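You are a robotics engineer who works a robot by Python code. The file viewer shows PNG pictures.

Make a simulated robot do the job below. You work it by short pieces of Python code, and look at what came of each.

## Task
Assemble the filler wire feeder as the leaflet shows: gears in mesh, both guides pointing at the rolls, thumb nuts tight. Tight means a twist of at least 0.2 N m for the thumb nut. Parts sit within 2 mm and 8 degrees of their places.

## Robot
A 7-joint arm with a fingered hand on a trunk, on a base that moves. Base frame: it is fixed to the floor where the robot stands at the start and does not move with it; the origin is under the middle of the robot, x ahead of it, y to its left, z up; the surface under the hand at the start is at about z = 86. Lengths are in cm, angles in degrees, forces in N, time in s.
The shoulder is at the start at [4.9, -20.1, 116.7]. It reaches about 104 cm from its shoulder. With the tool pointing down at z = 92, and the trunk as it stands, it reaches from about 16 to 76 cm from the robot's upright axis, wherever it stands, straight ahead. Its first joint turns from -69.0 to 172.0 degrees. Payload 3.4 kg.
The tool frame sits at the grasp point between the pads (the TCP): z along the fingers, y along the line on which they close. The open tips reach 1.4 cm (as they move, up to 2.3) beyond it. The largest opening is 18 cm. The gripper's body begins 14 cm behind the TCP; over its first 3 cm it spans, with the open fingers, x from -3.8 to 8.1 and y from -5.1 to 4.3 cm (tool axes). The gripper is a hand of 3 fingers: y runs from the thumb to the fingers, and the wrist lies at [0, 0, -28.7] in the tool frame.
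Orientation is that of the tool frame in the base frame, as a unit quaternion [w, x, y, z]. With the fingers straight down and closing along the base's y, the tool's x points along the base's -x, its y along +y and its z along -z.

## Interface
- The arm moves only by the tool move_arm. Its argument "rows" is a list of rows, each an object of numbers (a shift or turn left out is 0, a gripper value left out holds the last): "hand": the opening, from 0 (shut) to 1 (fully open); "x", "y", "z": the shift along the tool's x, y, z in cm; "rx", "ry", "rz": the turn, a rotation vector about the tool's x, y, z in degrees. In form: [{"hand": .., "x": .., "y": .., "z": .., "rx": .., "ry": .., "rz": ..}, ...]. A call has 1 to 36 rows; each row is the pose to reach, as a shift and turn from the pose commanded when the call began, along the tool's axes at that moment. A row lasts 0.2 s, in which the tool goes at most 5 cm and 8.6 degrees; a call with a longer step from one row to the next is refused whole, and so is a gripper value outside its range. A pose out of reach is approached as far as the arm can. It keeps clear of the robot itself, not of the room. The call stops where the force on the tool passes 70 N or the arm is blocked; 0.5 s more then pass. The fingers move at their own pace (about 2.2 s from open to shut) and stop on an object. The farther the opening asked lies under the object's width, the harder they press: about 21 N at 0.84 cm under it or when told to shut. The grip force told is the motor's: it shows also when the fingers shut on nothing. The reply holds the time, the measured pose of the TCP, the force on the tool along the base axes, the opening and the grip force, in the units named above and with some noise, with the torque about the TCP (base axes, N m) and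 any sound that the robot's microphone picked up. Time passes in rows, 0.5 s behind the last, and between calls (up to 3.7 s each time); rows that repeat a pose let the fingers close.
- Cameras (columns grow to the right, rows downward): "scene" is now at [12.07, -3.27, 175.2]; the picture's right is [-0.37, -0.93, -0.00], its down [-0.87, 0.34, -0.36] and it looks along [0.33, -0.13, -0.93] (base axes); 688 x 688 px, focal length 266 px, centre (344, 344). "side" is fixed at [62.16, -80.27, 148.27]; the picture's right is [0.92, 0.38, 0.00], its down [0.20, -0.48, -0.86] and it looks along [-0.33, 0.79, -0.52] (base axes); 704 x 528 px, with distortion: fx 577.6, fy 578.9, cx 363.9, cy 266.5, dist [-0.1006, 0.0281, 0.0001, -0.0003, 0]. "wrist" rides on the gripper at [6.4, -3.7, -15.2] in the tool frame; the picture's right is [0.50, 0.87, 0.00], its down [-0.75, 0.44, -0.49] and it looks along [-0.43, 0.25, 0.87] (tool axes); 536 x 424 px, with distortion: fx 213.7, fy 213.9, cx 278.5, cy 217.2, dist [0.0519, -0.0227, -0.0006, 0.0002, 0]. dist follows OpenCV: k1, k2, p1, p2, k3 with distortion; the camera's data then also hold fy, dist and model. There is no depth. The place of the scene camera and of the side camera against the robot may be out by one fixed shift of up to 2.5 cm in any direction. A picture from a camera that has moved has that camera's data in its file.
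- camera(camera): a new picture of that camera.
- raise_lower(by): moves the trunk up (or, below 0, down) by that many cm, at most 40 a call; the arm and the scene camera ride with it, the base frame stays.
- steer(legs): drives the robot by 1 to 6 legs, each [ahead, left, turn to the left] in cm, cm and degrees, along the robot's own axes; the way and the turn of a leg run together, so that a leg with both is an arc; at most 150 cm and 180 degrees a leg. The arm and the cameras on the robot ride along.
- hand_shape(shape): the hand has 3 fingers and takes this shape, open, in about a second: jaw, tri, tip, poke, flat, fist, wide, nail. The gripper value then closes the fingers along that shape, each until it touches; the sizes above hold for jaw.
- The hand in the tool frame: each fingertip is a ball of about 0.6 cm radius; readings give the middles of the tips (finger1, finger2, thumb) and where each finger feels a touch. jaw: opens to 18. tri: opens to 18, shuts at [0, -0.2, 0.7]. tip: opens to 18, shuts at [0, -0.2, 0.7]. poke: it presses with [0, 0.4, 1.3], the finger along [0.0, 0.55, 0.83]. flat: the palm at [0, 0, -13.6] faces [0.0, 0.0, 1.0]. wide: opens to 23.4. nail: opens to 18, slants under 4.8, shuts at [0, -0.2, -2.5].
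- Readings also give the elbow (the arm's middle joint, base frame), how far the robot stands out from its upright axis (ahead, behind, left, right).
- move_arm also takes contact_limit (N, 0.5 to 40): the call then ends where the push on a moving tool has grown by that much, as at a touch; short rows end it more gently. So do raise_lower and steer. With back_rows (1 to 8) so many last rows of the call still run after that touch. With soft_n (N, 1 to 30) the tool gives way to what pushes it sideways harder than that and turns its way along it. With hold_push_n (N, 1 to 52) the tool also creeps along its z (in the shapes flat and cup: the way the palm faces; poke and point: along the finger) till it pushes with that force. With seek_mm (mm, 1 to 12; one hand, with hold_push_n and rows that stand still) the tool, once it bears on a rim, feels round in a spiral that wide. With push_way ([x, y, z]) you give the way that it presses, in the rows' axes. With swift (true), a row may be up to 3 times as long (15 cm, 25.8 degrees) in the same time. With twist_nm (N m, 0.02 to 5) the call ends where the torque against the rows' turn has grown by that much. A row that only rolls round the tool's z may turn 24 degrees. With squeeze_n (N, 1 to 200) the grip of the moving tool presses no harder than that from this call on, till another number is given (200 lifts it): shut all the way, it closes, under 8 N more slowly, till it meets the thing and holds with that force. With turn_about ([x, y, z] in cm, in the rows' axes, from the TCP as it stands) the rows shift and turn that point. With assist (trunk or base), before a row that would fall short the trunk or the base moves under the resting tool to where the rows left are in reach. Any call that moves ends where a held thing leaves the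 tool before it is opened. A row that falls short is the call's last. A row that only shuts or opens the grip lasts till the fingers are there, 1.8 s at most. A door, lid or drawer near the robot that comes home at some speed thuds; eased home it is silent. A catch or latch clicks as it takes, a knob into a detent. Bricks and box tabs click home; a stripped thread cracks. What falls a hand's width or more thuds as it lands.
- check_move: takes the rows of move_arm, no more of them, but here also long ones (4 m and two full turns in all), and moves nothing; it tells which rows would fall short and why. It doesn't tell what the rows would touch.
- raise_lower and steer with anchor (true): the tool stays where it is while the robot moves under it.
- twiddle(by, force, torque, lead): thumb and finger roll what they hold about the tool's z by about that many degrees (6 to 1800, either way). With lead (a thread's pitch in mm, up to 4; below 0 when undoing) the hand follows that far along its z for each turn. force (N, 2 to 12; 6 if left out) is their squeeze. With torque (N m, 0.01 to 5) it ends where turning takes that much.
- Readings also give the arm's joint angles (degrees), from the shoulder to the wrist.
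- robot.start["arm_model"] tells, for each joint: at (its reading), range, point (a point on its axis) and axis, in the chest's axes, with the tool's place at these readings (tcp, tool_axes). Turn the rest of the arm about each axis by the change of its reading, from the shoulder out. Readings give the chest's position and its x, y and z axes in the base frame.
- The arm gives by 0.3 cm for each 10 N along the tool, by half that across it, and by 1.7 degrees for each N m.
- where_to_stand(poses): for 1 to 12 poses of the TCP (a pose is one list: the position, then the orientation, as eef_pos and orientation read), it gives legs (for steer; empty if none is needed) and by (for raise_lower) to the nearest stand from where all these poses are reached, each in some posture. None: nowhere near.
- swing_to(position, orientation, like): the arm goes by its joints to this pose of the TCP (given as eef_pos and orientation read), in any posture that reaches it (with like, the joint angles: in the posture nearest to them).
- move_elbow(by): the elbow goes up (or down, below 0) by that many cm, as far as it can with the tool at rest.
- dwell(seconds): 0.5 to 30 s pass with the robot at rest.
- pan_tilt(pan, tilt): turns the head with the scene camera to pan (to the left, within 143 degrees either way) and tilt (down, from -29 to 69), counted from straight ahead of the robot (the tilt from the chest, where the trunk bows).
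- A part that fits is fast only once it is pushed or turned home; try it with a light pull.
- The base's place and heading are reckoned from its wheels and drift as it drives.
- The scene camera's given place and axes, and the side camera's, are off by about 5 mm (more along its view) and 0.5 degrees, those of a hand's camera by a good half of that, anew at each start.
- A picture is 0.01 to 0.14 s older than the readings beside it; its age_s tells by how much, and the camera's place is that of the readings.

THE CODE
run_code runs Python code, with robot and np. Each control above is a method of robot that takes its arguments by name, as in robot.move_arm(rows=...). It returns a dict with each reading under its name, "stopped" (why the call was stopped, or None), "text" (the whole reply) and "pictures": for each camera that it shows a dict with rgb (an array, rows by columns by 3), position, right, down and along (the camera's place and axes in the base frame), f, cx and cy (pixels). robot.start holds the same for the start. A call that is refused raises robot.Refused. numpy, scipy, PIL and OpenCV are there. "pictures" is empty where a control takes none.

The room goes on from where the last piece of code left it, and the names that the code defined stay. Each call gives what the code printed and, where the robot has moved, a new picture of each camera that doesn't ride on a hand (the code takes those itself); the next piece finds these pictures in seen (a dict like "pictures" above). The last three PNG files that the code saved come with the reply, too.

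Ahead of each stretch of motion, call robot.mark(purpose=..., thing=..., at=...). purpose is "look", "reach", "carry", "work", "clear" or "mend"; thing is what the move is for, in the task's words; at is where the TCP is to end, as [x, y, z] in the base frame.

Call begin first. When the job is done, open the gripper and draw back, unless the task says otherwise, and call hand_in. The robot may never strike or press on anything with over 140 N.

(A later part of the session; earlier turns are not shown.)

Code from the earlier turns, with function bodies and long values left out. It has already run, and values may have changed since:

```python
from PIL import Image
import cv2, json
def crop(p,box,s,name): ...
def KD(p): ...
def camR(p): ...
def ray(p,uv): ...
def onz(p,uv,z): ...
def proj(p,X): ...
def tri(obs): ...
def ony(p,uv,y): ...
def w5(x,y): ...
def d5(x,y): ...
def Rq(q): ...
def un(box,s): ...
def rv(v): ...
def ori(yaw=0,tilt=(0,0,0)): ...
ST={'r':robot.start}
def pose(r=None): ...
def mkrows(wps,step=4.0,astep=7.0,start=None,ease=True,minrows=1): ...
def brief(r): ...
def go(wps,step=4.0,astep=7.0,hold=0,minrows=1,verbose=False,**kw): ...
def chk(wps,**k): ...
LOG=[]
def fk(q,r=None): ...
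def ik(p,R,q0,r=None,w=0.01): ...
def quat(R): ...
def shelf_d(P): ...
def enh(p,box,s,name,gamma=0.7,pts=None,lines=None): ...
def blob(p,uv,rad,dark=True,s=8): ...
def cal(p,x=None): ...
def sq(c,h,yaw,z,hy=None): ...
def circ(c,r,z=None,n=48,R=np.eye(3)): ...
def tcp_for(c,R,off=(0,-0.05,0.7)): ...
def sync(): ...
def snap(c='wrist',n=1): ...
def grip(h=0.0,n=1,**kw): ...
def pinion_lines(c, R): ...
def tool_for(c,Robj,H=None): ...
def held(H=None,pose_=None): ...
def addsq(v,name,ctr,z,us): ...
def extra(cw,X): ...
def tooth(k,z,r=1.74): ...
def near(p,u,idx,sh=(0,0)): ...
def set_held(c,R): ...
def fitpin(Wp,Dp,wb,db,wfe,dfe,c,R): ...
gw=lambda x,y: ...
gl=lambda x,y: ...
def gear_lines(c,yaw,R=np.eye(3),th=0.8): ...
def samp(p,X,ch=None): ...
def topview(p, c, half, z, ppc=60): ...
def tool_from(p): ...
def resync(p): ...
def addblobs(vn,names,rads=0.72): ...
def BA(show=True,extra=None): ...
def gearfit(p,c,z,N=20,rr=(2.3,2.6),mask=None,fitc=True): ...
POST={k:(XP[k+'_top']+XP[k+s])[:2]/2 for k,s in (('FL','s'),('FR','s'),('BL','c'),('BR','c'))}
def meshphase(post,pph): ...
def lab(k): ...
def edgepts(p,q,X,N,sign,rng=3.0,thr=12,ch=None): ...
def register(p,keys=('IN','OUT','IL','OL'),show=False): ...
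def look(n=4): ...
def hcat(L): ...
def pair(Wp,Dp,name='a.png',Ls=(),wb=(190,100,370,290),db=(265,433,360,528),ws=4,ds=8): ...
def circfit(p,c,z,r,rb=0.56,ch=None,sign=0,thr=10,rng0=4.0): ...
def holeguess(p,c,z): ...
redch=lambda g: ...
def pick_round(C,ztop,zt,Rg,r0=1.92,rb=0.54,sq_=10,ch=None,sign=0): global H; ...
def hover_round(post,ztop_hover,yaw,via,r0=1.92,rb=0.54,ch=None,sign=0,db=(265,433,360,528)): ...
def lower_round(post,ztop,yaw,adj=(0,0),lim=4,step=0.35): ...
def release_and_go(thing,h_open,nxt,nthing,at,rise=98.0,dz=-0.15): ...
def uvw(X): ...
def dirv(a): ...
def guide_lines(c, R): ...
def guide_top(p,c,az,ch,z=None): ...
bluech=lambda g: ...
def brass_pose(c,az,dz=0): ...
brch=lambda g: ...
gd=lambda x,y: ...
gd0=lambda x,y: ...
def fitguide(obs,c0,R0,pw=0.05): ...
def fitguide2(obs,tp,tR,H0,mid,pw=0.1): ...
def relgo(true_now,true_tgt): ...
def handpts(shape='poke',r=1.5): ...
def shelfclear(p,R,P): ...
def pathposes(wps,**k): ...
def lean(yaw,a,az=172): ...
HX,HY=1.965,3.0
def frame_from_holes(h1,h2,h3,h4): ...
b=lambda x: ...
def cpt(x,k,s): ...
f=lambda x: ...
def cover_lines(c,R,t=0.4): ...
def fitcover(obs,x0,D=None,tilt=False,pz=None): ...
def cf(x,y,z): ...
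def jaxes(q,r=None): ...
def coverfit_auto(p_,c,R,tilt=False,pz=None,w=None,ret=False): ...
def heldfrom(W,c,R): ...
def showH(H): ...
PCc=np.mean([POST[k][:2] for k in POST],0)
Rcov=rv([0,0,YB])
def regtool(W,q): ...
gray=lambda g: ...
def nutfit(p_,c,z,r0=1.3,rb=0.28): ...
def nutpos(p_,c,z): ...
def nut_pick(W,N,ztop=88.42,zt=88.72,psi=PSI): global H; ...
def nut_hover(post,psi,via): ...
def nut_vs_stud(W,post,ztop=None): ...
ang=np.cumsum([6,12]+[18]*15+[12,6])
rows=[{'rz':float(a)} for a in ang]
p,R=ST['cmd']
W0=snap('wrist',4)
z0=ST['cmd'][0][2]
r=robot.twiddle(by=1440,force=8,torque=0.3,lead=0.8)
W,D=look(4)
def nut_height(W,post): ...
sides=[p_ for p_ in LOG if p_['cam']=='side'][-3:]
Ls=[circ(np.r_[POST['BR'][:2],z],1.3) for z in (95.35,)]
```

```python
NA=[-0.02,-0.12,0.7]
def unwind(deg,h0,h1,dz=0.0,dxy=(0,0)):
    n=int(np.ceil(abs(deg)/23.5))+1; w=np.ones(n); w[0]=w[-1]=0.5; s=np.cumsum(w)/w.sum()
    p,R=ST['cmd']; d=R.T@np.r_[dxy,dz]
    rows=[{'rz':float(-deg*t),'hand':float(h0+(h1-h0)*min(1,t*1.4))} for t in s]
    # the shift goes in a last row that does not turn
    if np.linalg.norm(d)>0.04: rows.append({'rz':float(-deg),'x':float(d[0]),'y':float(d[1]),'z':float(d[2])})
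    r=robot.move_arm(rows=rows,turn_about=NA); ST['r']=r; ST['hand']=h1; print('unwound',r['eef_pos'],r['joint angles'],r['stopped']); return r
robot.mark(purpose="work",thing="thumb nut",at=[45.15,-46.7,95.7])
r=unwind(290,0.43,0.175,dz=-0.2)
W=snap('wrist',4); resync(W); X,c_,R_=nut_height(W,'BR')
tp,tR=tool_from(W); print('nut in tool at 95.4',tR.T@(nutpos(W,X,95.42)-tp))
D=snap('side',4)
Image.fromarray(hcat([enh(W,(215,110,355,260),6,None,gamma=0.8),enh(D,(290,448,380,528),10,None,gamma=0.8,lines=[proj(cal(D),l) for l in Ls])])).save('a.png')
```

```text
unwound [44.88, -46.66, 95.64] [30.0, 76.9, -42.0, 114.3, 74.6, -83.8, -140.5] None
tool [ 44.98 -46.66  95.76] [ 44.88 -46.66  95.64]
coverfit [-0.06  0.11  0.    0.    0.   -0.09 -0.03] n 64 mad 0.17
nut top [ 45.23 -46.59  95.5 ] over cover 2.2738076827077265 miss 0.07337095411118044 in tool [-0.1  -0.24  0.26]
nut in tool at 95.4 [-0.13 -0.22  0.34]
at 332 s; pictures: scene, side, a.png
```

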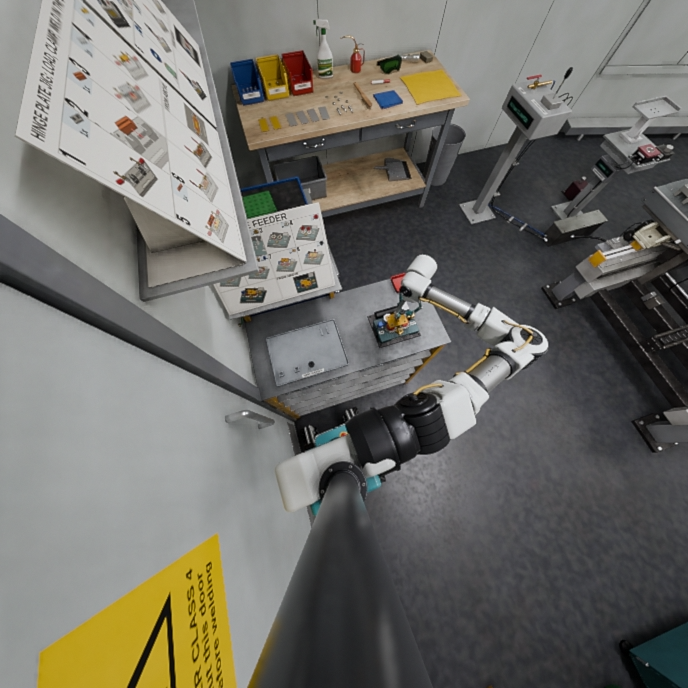

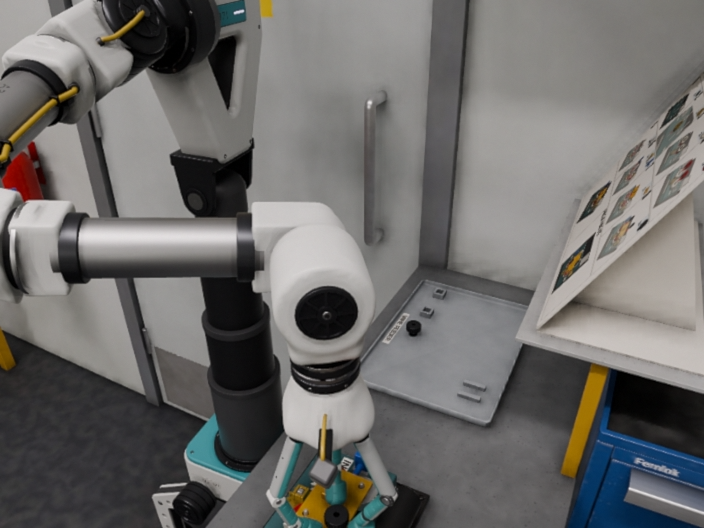

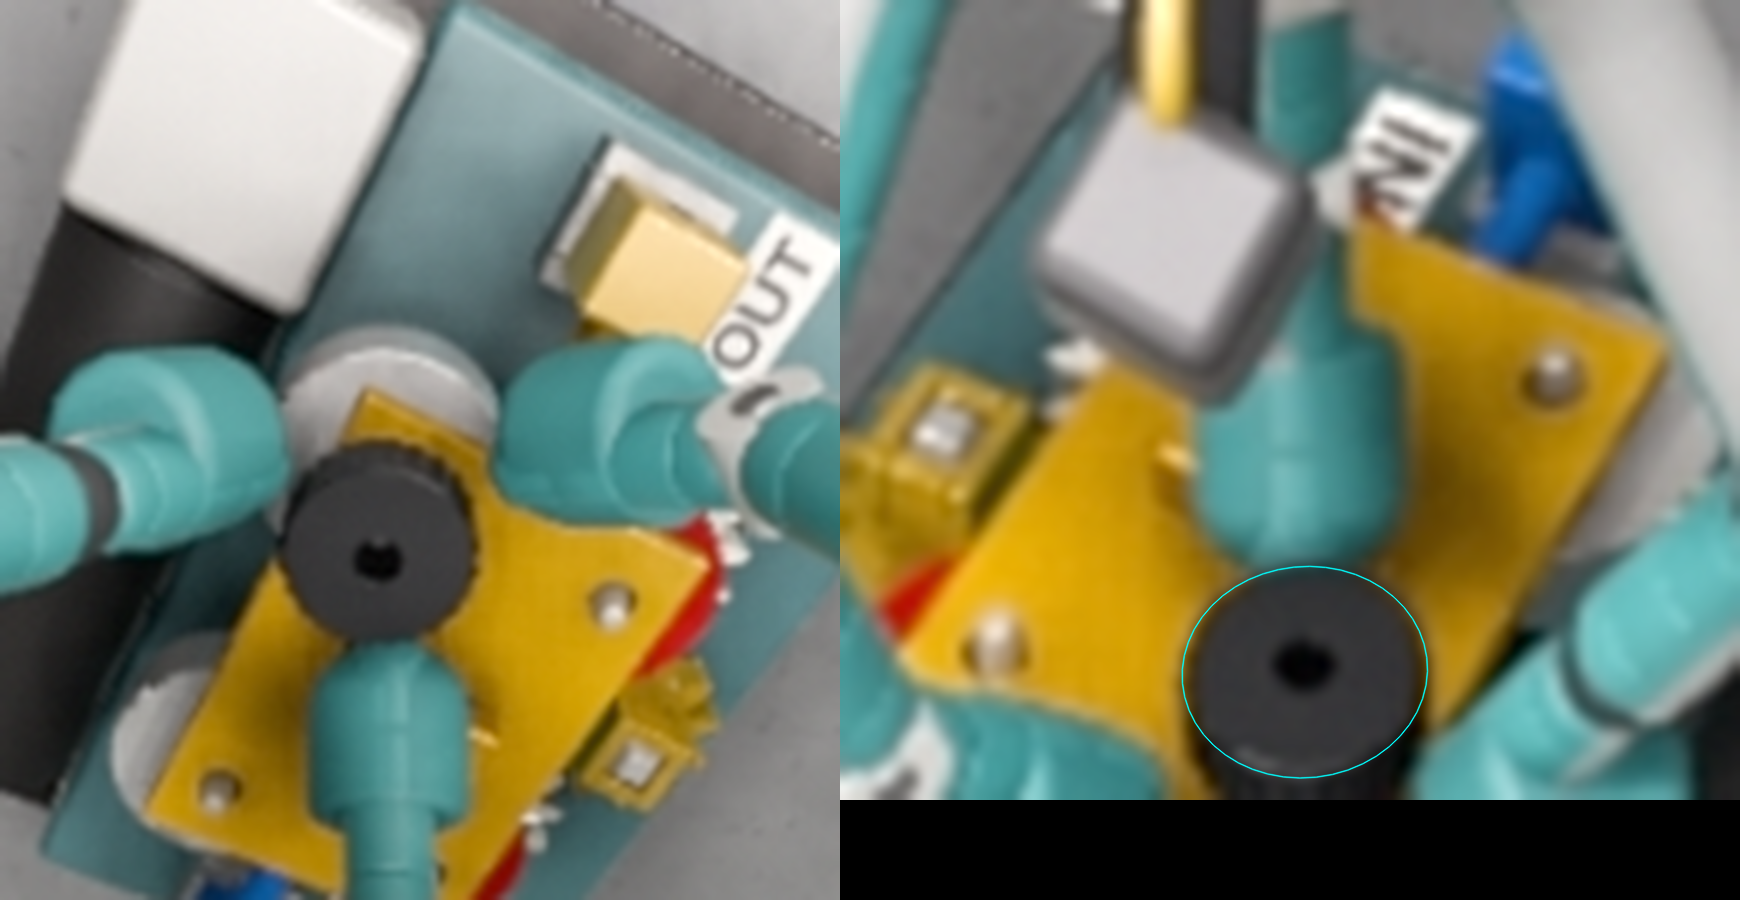

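```python
def stroke(deg,rate=15,twist=0.1,lead=0.11,push=None):
    n=int(np.ceil(deg/rate))+1; w=np.ones(n); w[0]=w[-1]=0.5; s=np.cumsum(w)/w.sum()
    rows=[{'rz':float(deg*t),'z':float(lead*deg*t/360)} if push is None and rate<=8 else {'rz':float(deg*t)} for t in s]
    j0=ST['r']['joint angles'][6]; y0=Rq(ST['r']['orientation'])
    kw={} if push is None else {'hold_push_n':push}
    r=robot.move_arm(rows=rows,twist_nm=twist,turn_about=NA,**kw); ST['r']=r; print(r['text']); print('turned about',round(r['joint angles'][6]-j0,1)); return r
r=robot.move_arm(rows=[{'x':-0.09,'y':-0.10,'hand':0.15},{'x':-0.09,'y':-0.10,'hand':0.0},{'x':-0.09,'y':-0.10,'hand':0.0}],squeeze_n=10); ST['r']=r; ST['hand']=0.0
print(r['fingertips'],r['finger_force'],r['contact_force'],r['moment'],[l for l in r['text'].split('\n') if 'touch' in l])
r=stroke(285,rate=14,twist=0.1,push=1.5)
W,D=look(4); resync(W); nut_height(W,'BR')
Image.fromarray(hcat([enh(W,(215,110,355,260),6,None,gamma=0.8),enh(D,(290,448,380,528),10,None,gamma=0.8,lines=[proj(cal(D),l) for l in Ls])])).save('a.png')
```

```text
[[1.42, 0.92, 0.59], [-1.45, 0.77, 0.57], [-0.09, -1.71, 0.64]] 10.2 [-1.7, -2.1, 0.0] [-0.01, 0.06, -0.06] ['touch: [[1.11, 0.69, 0.61], [-0.98, 0.66, 0.61], [0.06, -1.26, 0.65]]']
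time_s: 338.4
eef_pos: [45.13, -46.71, 95.52]
orientation: [-0.005, 0.983, -0.186, 0.004]
contact_force: [-0.7, -1.4, 0.6]
moment: [-0.02, -0.01, 0.1]
opening: 2.65
finger_force: 9.9
shape: tip
fingertips: [[1.56, 0.73, 0.62], [-1.22, 0.91, 0.6], [-0.09, -1.71, 0.64]]
touch: [[1.06, 0.5, 0.65], [-0.98, 0.71, 0.63], [0.01, -1.29, 0.56]]
joint angles: [16.3, 68.6, -22.3, 113.5, 69.0, -93.3, 141.5]
elbow: [9.05, -55.37, 123.66]
joints allow a turn about the tool's z of: [40.0, -310.0]
trunk travel left (down, up): [-47.8, 6.5]
robot x, y, heading: [0.24, -0.25, 0.2]
stands out: [54.8, 25.6, 23.8, 64.6]
chest position: [0.15, -0.67, 137.17]
chest axes: [[1.0, 0.0001, -0.0036], [0.0, 1.0, 0.0064], [0.0036, -0.0064, 1.0]]
head pan, tilt: [-21.5, 68.8]
stopped in row 22: the torque grew by the amount asked; the commanded pose is now the measured one
turned about 281.7
tool [ 45.29 -46.63  95.64] [ 45.13 -46.71  95.52]
coverfit [ 0.    0.21  0.    0.    0.   -0.16 -0.02] n 41 mad 0.11
nut top [ 45.22 -46.49  95.32] over cover 2.0946864472982156 miss 0.016144240729329316 in tool [-0.11 -0.1   0.32]
at 338 s; pictures: scene, side, a.png
```

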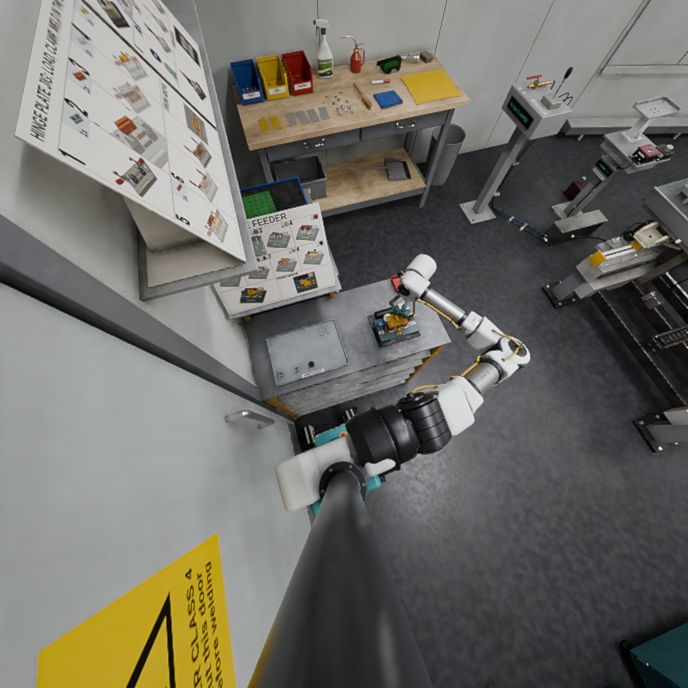

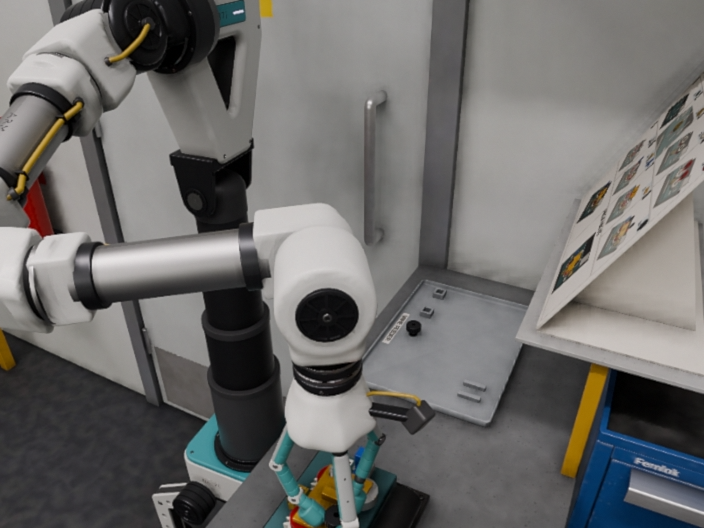

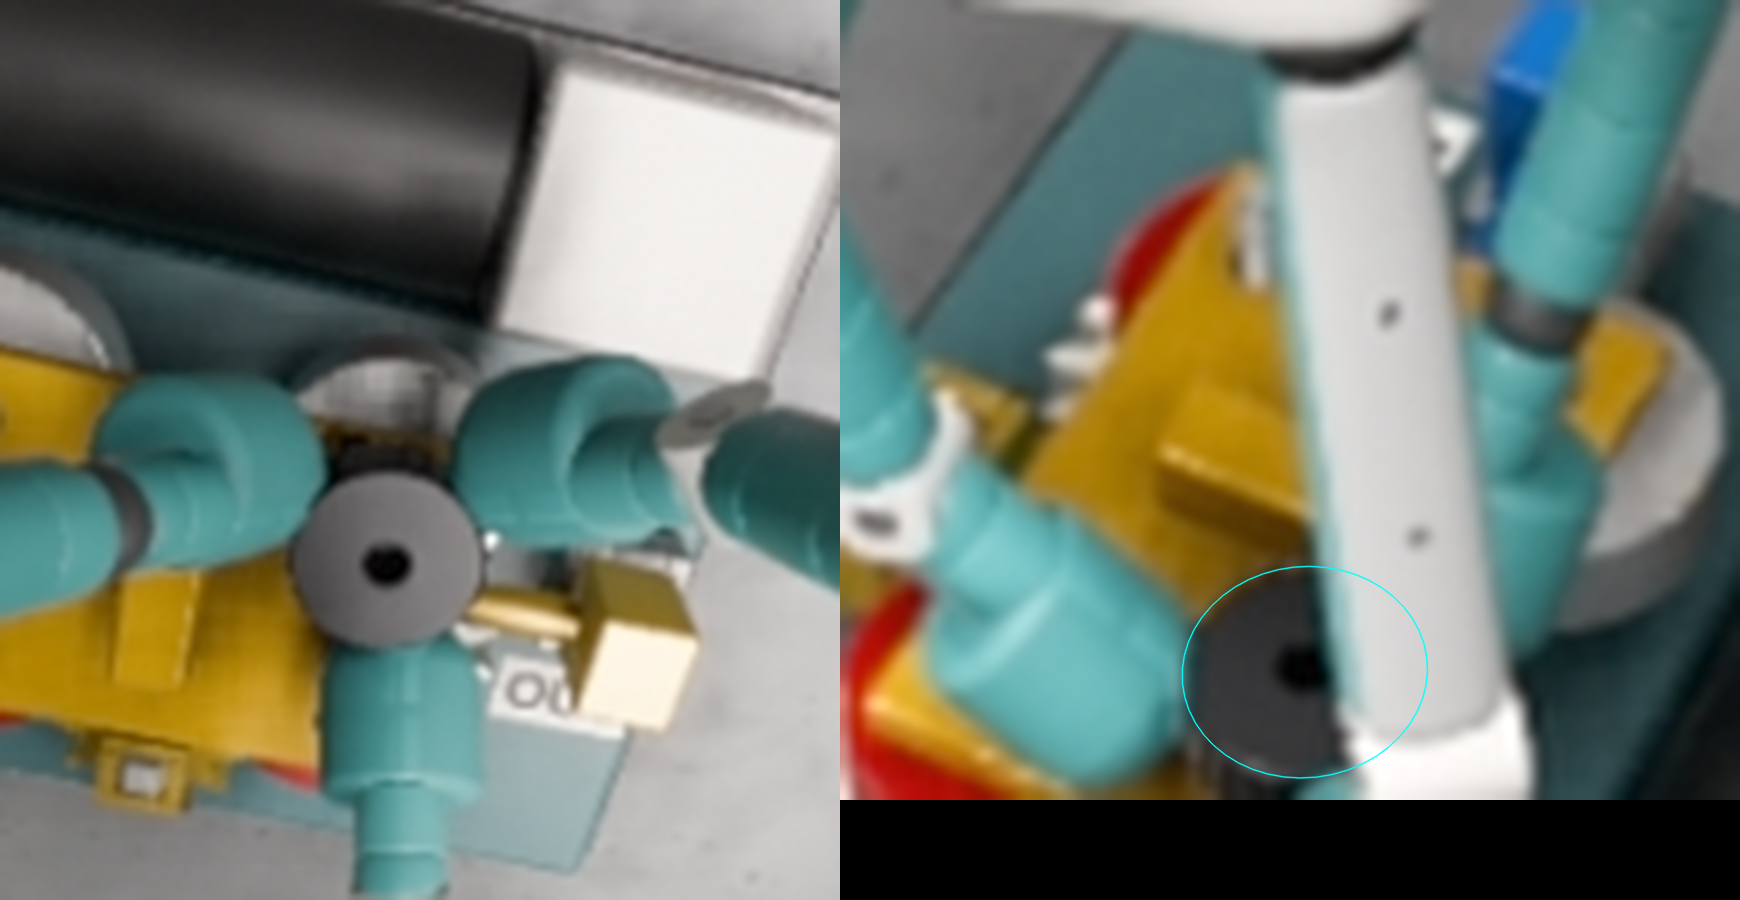

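```python
r=robot.move_arm(rows=[{'hand':0.0}]*2,squeeze_n=18); ST['r']=r; print(r['finger_force'],r['moment'],r['fingertips'],r['joint angles'])
m0=r['moment'][2]
rows=[{'rz':float(a)} for a in np.arange(2,25,2.0)]
j0=r['joint angles'][6]
r=robot.move_arm(rows=rows,twist_nm=round(max(0.1,0.29-m0),2),turn_about=NA); ST['r']=r; print(r['text']); print('turned',r['joint angles'][6]-j0)
```

```text
17.7 [0.01, 0.02, 0.11] [[1.43, 0.83, 0.67], [-1.22, 0.91, 0.6], [-0.02, -1.55, 0.63]] [16.3, 68.6, -22.3, 113.5, 69.0, -93.2, 141.2]
time_s: 342.2
eef_pos: [45.09, -46.72, 95.49]
orientation: [-0.006, 0.923, -0.384, 0.003]
contact_force: [1.0, -2.5, -0.1]
moment: [-0.01, -0.02, 0.21]
opening: 2.62
finger_force: 17.7
shape: tip
fingertips: [[1.4, 0.67, 0.54], [-1.33, 0.75, 0.62], [0.02, -1.66, 0.6]]
touch: [[1.15, 0.54, 0.61], [-1.12, 0.65, 0.6], [0.01, -1.28, 0.64]]
joint angles: [14.6, 67.1, -19.5, 113.5, 68.0, -94.8, 164.4]
elbow: [8.95, -54.7, 122.77]
joints allow a turn about the tool's z of: [20.0, -340.0]
trunk travel left (down, up): [-47.8, 6.5]
robot x, y, heading: [0.24, -0.25, 0.2]
stands out: [54.7, 25.6, 23.8, 64.3]
chest position: [0.28, -0.8, 137.19]
chest axes: [[1.0, 0.0001, -0.004], [0.0, 1.0, 0.0063], [0.004, -0.0063, 1.0]]
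head pan, tilt: [-21.5, 68.8]
turned 23.200000000000017
at 342 s; pictures: scene, side
```

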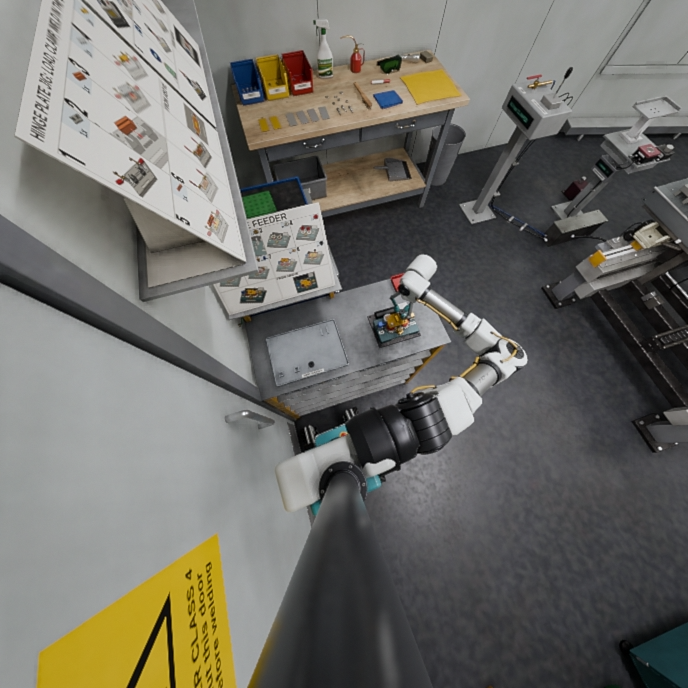

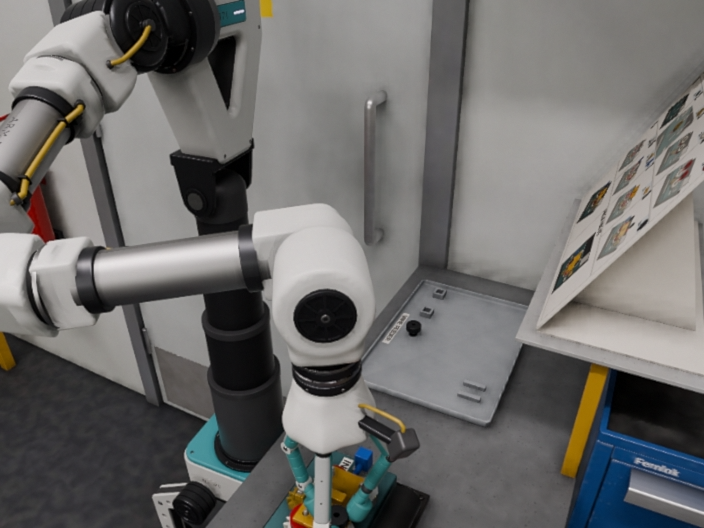

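```python
Wa=W; Wb=snap('wrist',8)
def knurl(p_,c_px=None):
    q_=cal(p_); tp,tR=tool_from(p_); c=tp+tR@[-0.05,-0.12,0.2]; n=nutpos(p_,c,c[2])
    th=np.arange(0,360,1.0); out=[]
    for rr,dz in((1.2,0),(1.26,0),(1.32,0),(1.3,.3),(1.3,.6),(1.3,.9),(1.3,1.0)):
        X=n+np.c_[rr*np.cos(np.radians(th)),rr*np.sin(np.radians(th)),np.full(360,dz)]@tR.T
        u=proj(q_,X).astype(np.float32); out.append(cv2.remap(p_['rgb'].astype(np.float32).mean(2),u[None,:,0],u[None,:,1],cv2.INTER_CUBIC)[0])
    return np.array(out)
Image.fromarray(hcat([enh(p_,(255,177,305,227),16,None,gamma=0.5) for p_ in (Wa,Wb)])).save('a.png')
ka,kb=knurl(Wa),knurl(Wb)
from scipy.ndimage import gaussian_filter1d as gf
hp=lambda k:k-gf(k,6,axis=1,mode='wrap')
F=lambda k:np.fft.rfft(np.clip(hp(k),-12,12),axis=1)
print((abs(F(ka))+abs(F(kb))).sum(0)[12:45].round())
```

```text
[3239. 2230. 2790. 2235. 1653. 2789. 3100. 2902. 2272. 1661. 1844. 3040. 2610. 2736. 2581. 1843. 1242. 1201.  942. 1249.  880.  835.  886.  605.
  716.  749.  526.  615.  653.  476.  404.  535.  377.]
at 342 s; pictures: a.png
```

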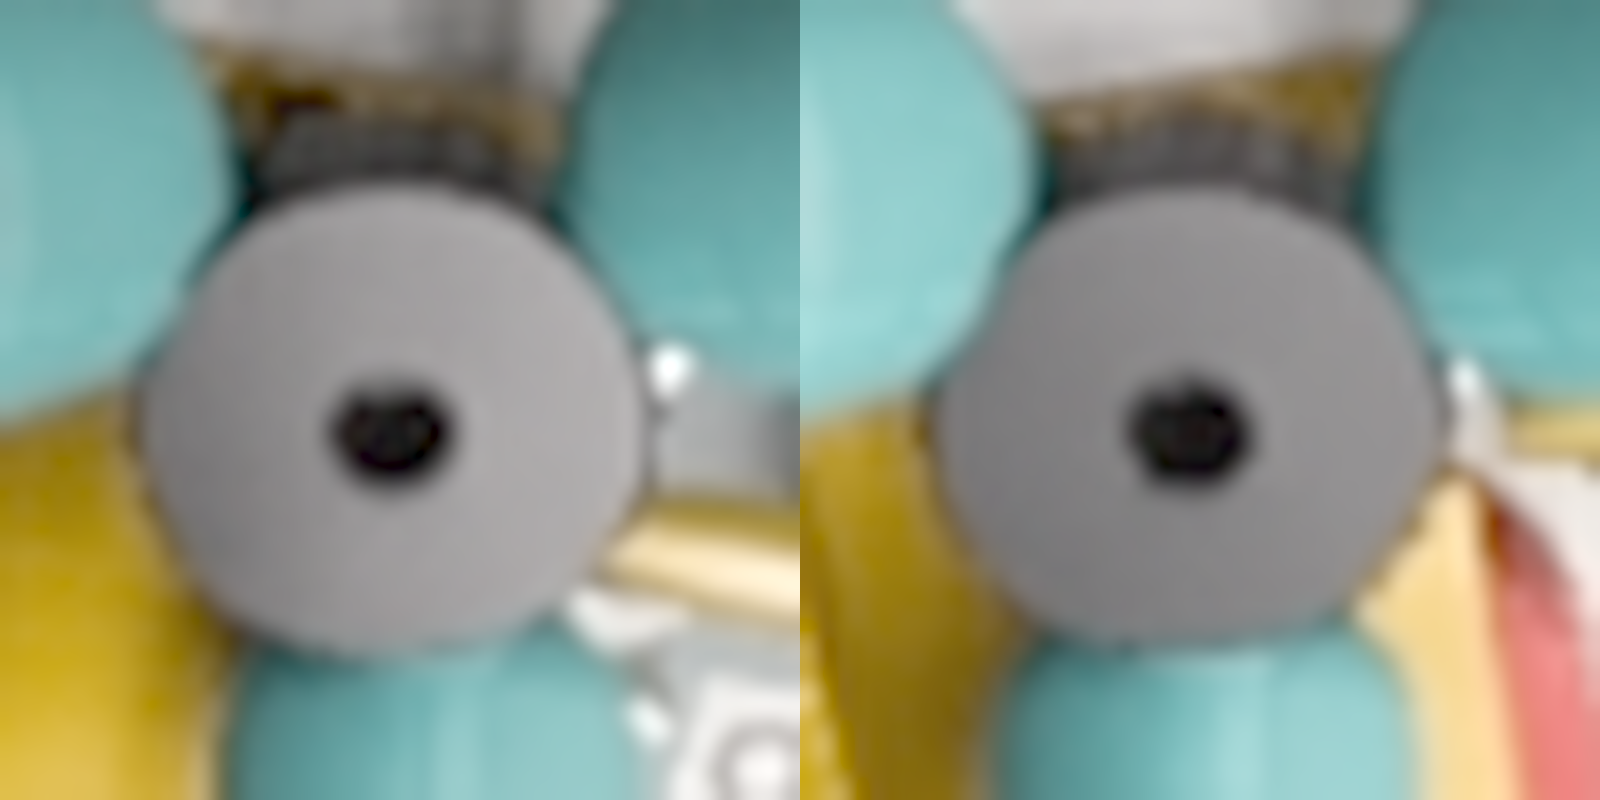

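```python
resync(Wb)
r=robot.move_arm(rows=[{'hand':0.175,'rz':-3.0}]); ST['r']=r; ST['hand']=0.175
W=snap('wrist',3); resync(W)
r=unwind(120,0.175,0.175,dz=0.15)
W=snap('wrist',4); resync(W); tp,tR=tool_from(W); l=tR.T@(nutpos(W,np.r_[POST['BR'][:2],95.38],95.38)-tp); print('nut in tool',l)
sh=np.clip(l[:2]-[-0.04,-0.12],-0.2,0.2)
row={'x':float(sh[0]),'y':float(sh[1])}
r=robot.move_arm(rows=[dict(row,hand=0.15),dict(row,hand=0.0),dict(row,hand=0.0)],squeeze_n=21); ST['r']=r; ST['hand']=0.0
print(r['finger_force'],r['moment'],r['contact_force'],r['fingertips'],r['joint angles'])
W1=snap('wrist',8)
j0=r['joint angles'][6]
rows=[{'rz':float(a)} for a in np.arange(2.5,61,2.5)]
r=robot.move_arm(rows=rows,twist_nm=0.3,turn_about=NA); ST['r']=r; print(r['text']); print('turned',r['joint angles'][6]-j0)
W2=snap('wrist',8)
Image.fromarray(hcat([enh(p_,(255,177,305,227),16,None,gamma=0.5) for p_ in (W1,W2)])).save('a.png')
```

```text
tool [ 45.24 -46.66  95.55] [ 45.09 -46.72  95.49]
tool [ 45.3  -46.64  95.7 ] [ 45.12 -46.7   95.55]
unwound [45.32, -46.52, 95.77] [21.9, 72.3, -30.3, 113.5, 71.8, -89.4, 43.7] None
tool [ 45.38 -46.4   95.74] [ 45.32 -46.52  95.77]
nut in tool [-0.16 -0.26  0.36]
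15.4 [0.0, 0.0, 0.04] [0.2, 0.2, 0.6] [[1.32, 0.84, 0.57], [-1.39, 0.88, 0.58], [0.0, -1.66, 0.55]] [21.5, 72.7, -30.1, 113.8, 71.9, -89.0, 43.9]
time_s: 352.3
eef_pos: [44.39, -46.34, 95.67]
orientation: [-0.007, 0.986, 0.169, -0.003]
contact_force: [-5.8, 2.4, 1.9]
moment: [-0.01, 0.05, 0.02]
opening: 0.55
finger_force: 20.8
shape: tip
fingertips: [[-1.89, 0.13, -0.03], [-0.44, -1.25, 0.29], [0.0, -1.04, 0.46]]
joint angles: [17.9, 70.8, -25.3, 113.9, 71.4, -91.7, 101.2]
elbow: [8.93, -55.87, 124.76]
joints allow a turn about the tool's z of: [80.0, -270.0]
trunk travel left (down, up): [-47.8, 6.5]
robot x, y, heading: [0.24, -0.26, 0.2]
stands out: [51.5, 25.6, 23.8, 64.8]
chest position: [0.11, -0.68, 137.16]
chest axes: [[1.0, 0.0001, -0.0029], [-0.0001, 1.0, 0.0045], [0.0029, -0.0045, 1.0]]
head pan, tilt: [-21.5, 68.8]
stopped in row 24: the held thing left the tool; the commanded pose is now the measured one
turned 57.300000000000004
at 352 s; pictures: scene, side, a.png
```

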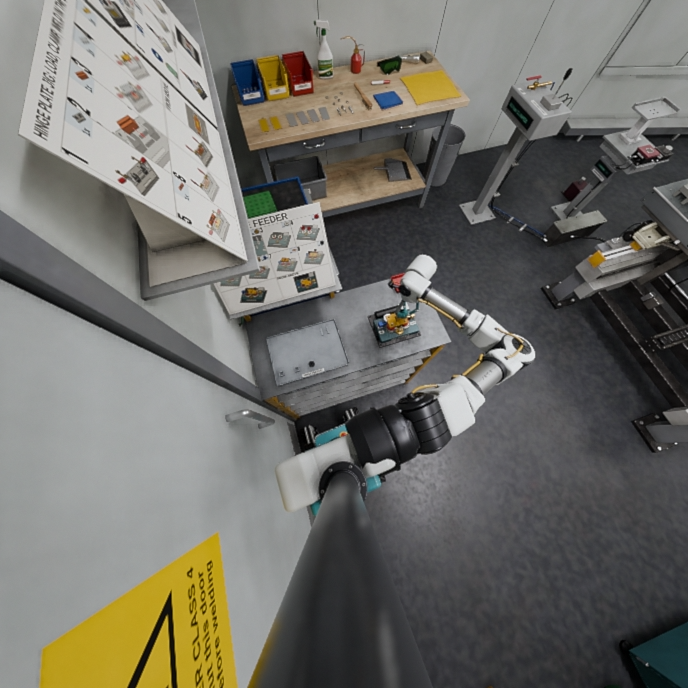

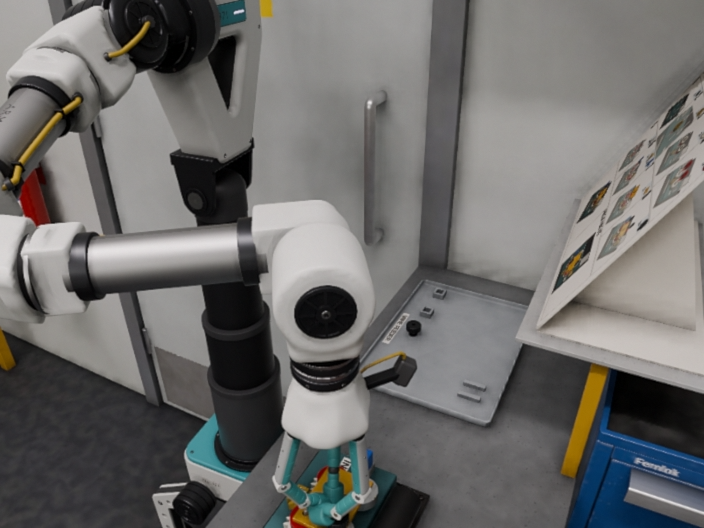

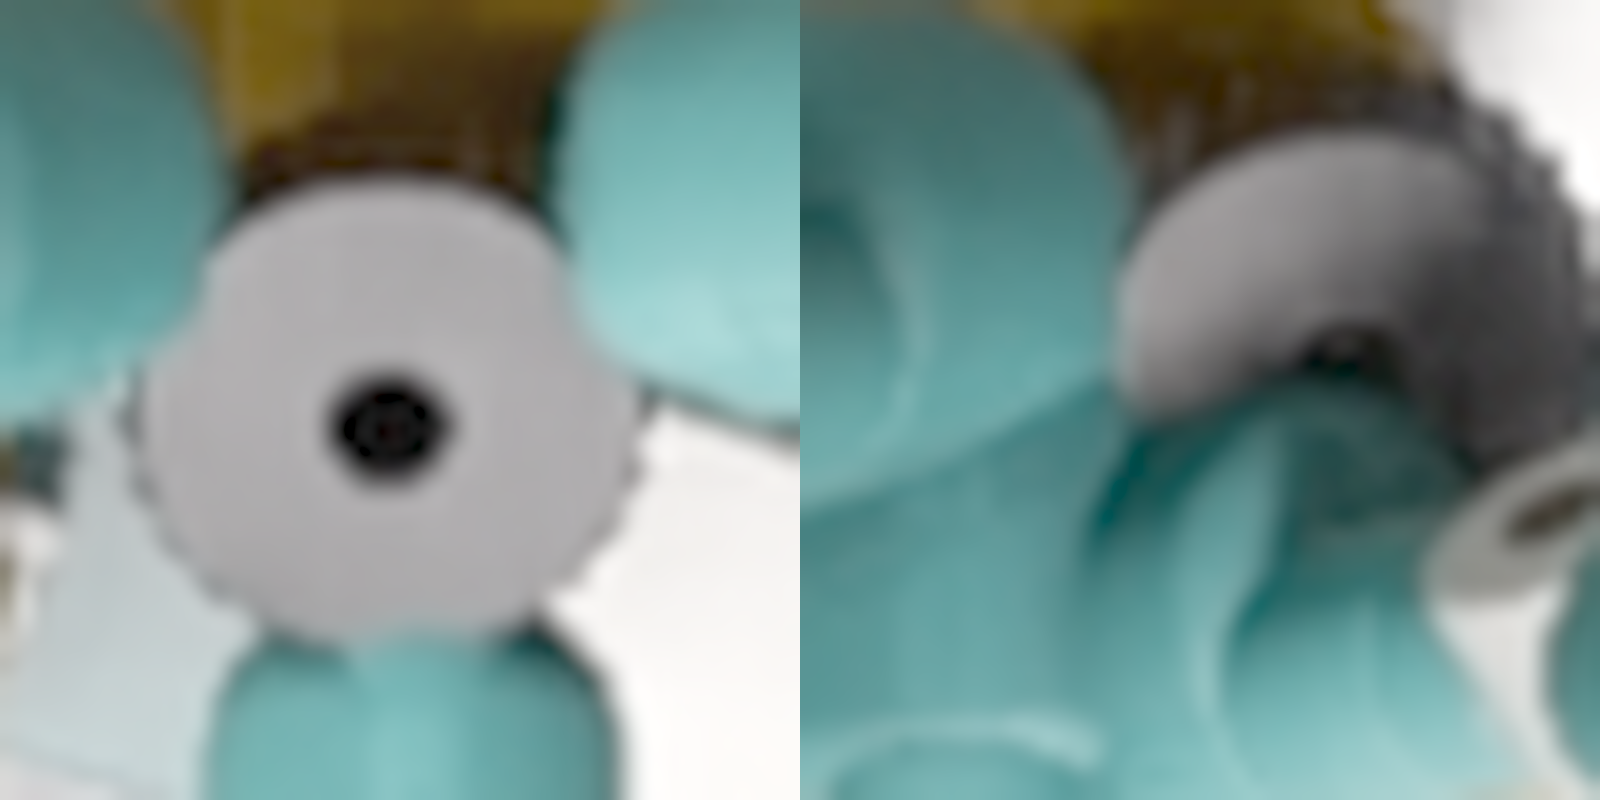

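```python
W,D=look(4); resync(W)
Image.fromarray(hcat([enh(W,(200,110,370,280),5,None,gamma=0.8),enh(D,(270,428,390,528),8,None,gamma=0.8,lines=[proj(cal(D),l) for l in Ls])])).save('a.png')
tp,tR=tool_from(W); print(tR.T@(np.r_[POST['BR'][:2],95.38]-tp))
tp,tR=tool_from(W1); nut_height(W1,'BR');
```

```text
tool [ 44.57 -46.25  95.74] [ 44.39 -46.34  95.67]
[0.48 0.64 0.35]
coverfit [-0.35  0.06 -0.   -0.    0.   -0.1  -0.02] n 65 mad 0.14
nut top [ 44.92 -46.64  95.46] over cover 2.238389709929436 miss 0.05031612432818415 in tool [-0.07 -0.14  0.29]
at 352 s; pictures: a.png
```

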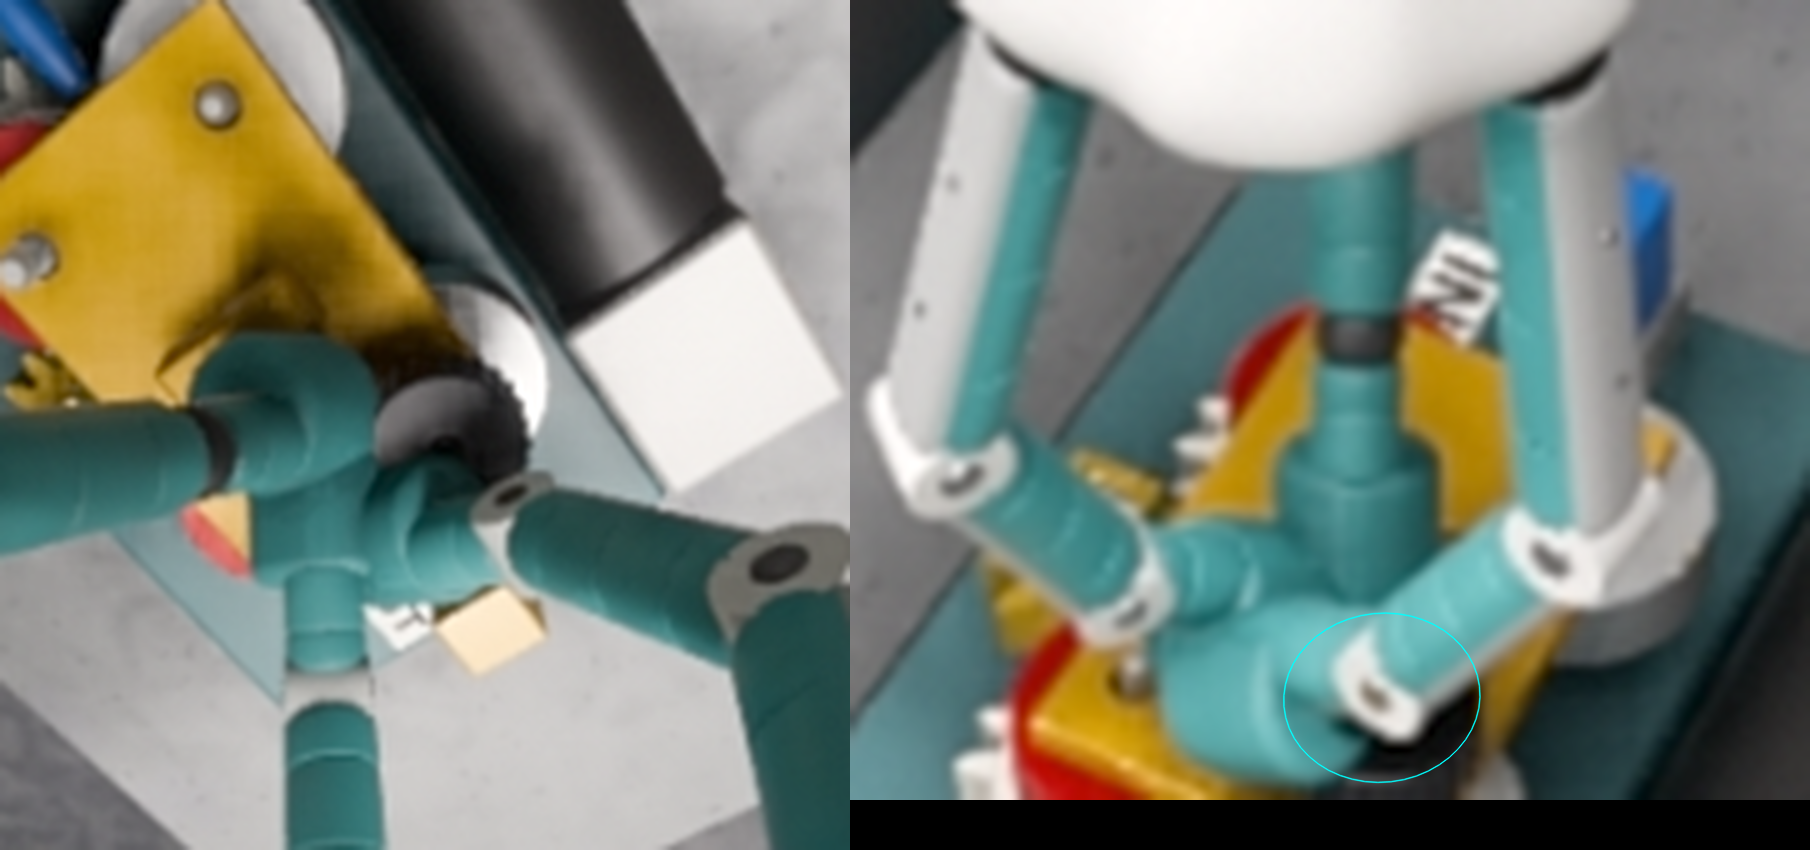

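```python
p,R=ST['cmd']
robot.mark(purpose="mend",thing="thumb nut",at=[45.2,-46.7,95.45])
r=go([(p+[-0.1,0,0.8],R,0.03),(p+[0,0,1.8],R,0.1)],step=0.6,squeeze_n=10)
psi0=np.degrees(np.arctan2(R[1,1],R[0,1]))-90; print('psi',psi0, r['fingertips'])
# fingers at 75, 195 and 315 degrees at the start of the turn; the rib lies at 100 to 135
psi=-150+35; Rg=ori(psi)
tg=np.r_[POST['BR'][:2],97.2]-Rg@[-0.03,-0.12,0]
r=go([(tg,Rg,0.19)],step=1,astep=8,hold=1); print(r['fingertips'],r['joint angles'])
W,D=look(4); resync(W); X,c_,R_=nut_height(W,'BR')
Image.fromarray(hcat([enh(W,(200,110,370,280),5,None,gamma=0.8),enh(D,(270,428,390,528),8,None,gamma=0.8,lines=[proj(cal(D),l) for l in Ls+cover_lines(np.r_[PCc,93.17],Rcov)])])).save('a.png')
```

```text
t 354.0 pos [ 44.66 -46.62  97.31] err [ 0.18 -0.32 -0.19] angerr [-0.29 -0.36  0.08] F [-0.4, -0.2, -0.1] M [0.0, 0.03, -0.03] open 1.78 grip 0.0 stopped None
psi -160.49404871534858 [[1.39, 0.77, 0.87], [-1.31, 0.76, 0.73], [0.03, -1.64, 0.75]]
t 356.0 pos [ 45.63 -46.67  97.04] err [ 0.27  0.04 -0.16] angerr [ 0.03 -0.25 -0.  ] F [-1.3, 0.3, 0.1] M [0.03, -0.03, 0.01] open 3.37 grip 0.1 stopped None
[[2.02, 1.23, 0.72], [-2.01, 1.16, 0.68], [0.04, -2.23, 0.63]] [22.3, 71.9, -28.4, 113.6, 72.2, -91.9, 56.1]
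tool [ 45.48 -46.82  97.07] [ 45.63 -46.67  97.04]
coverfit [-0.24  0.11 -0.   -0.   -0.   -0.11 -0.03] n 57 mad 0.18
nut top [ 45.03 -46.61  95.37] over cover 2.148828814041366 miss 0.04591302162809372 in tool [-0.01 -0.51  1.7 ]
at 356 s; pictures: scene, side, a.png
```

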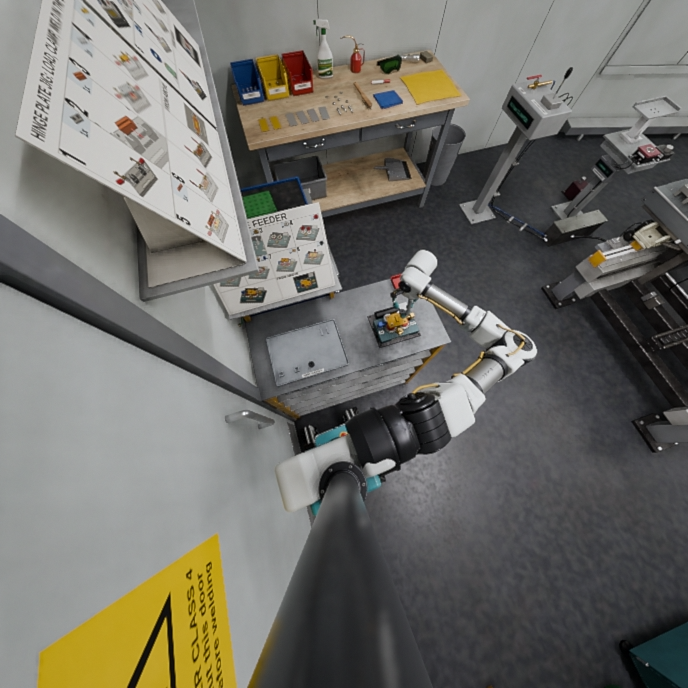

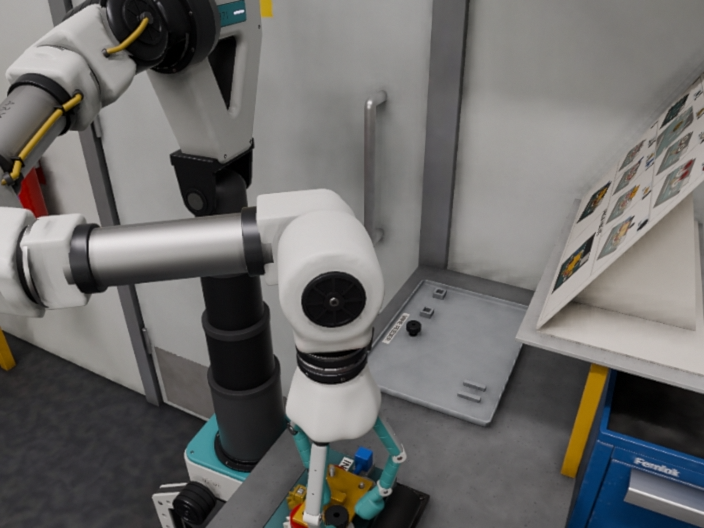

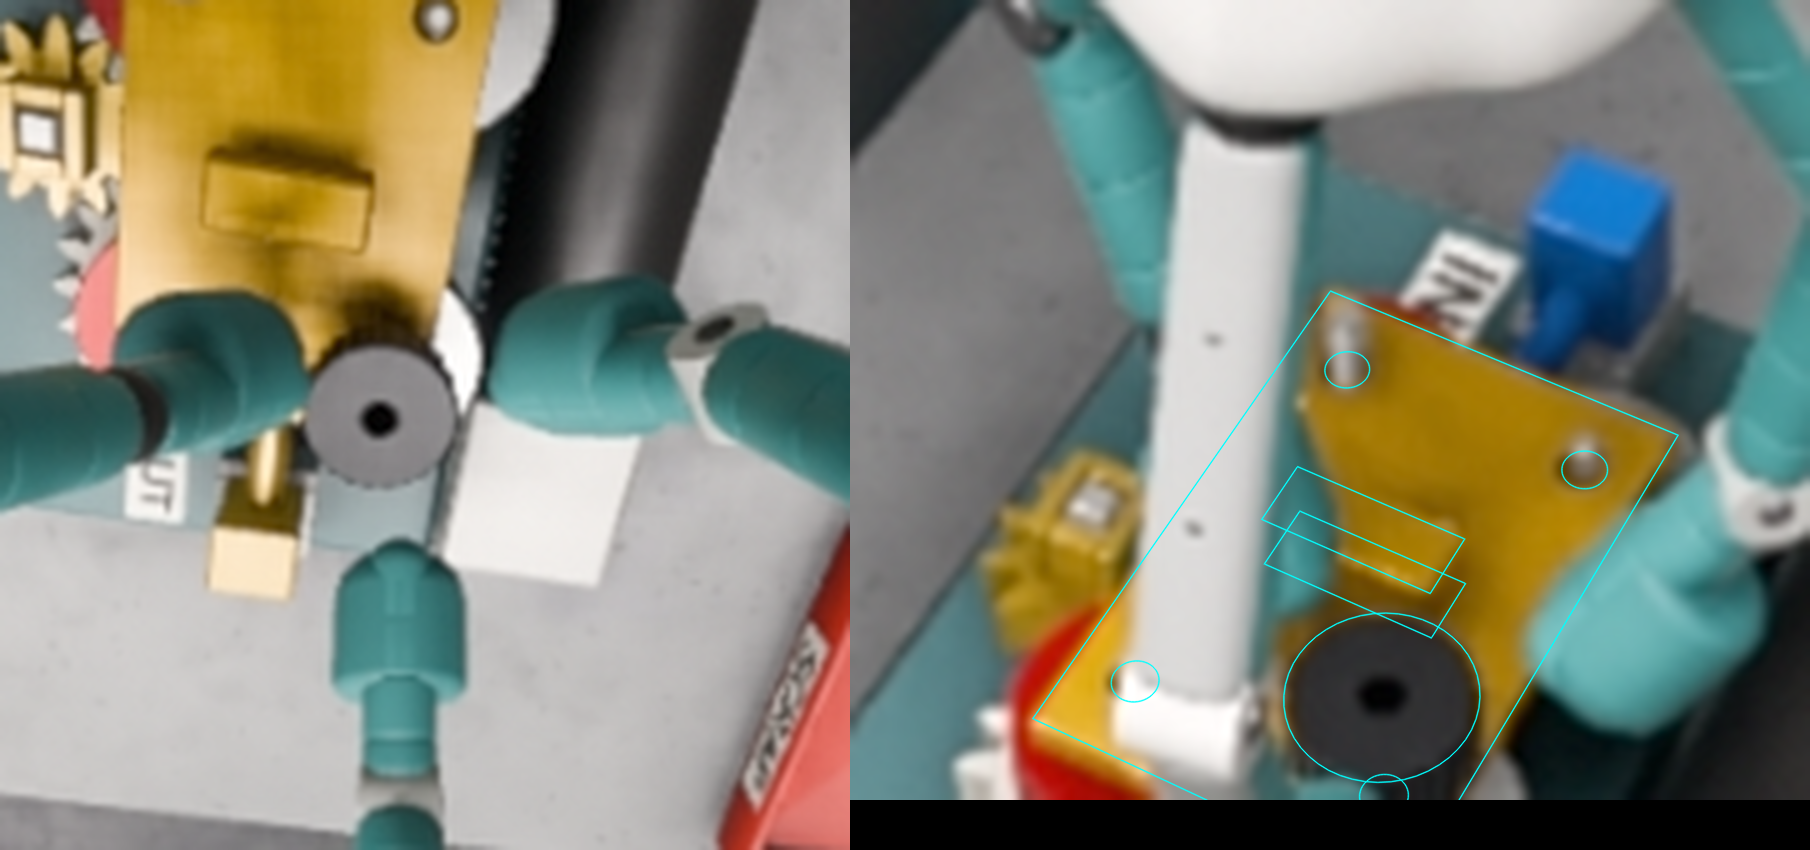

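```python
def nut_in_tool(W,post,z=95.37):
    tp,tR=tool_from(W); X,c_,R_=nut_height(W,post); n=nutpos(W,X,c_[2]+(z-93.22)); return tR.T@(n-tp)
l=nut_in_tool(W,'BR'); p,R=ST['cmd']
d=R@(l-[-0.03,-0.13,0.05]); print(l,d)
r=go([(p+d*[1,1,0.25],R),(p+d,R)],step=0.4,contact_limit=3,hold=1)
W=snap('wrist',5); resync(W); l=nut_in_tool(W,'BR'); print(l)
Image.fromarray(enh(W,(220,150,340,260),8,None,gamma=0.7)).save('a.png')
```

```text
coverfit [-0.24  0.11 -0.   -0.   -0.   -0.11 -0.03] n 57 mad 0.18
nut top [ 45.03 -46.61  95.37] over cover 2.148828814041366 miss 0.04591302162809372 in tool [-0.01 -0.51  1.7 ]
[-0.01 -0.51  1.7 ] [-0.32  0.18 -1.65]
t 357.8 pos [ 45.26 -46.76  95.45] err [ 0.03 -0.2   0.05] angerr [-0.01  0.02  0.  ] F [-0.1, -0.6, 0.3] M [0.0, -0.01, 0.0] open 3.37 grip 0.1 stopped None
tool [ 45.32 -46.66  95.49] [ 45.26 -46.76  95.45]
coverfit [-0.12  0.1  -0.   -0.   -0.   -0.11 -0.04] n 57 mad 0.14
nut top [ 45.17 -46.62  95.37] over cover 2.146969152256176 miss 0.06314557154452895 in tool [-0.03 -0.16  0.12]
[-0.03 -0.16  0.12]
at 358 s; pictures: scene, side, a.png
```

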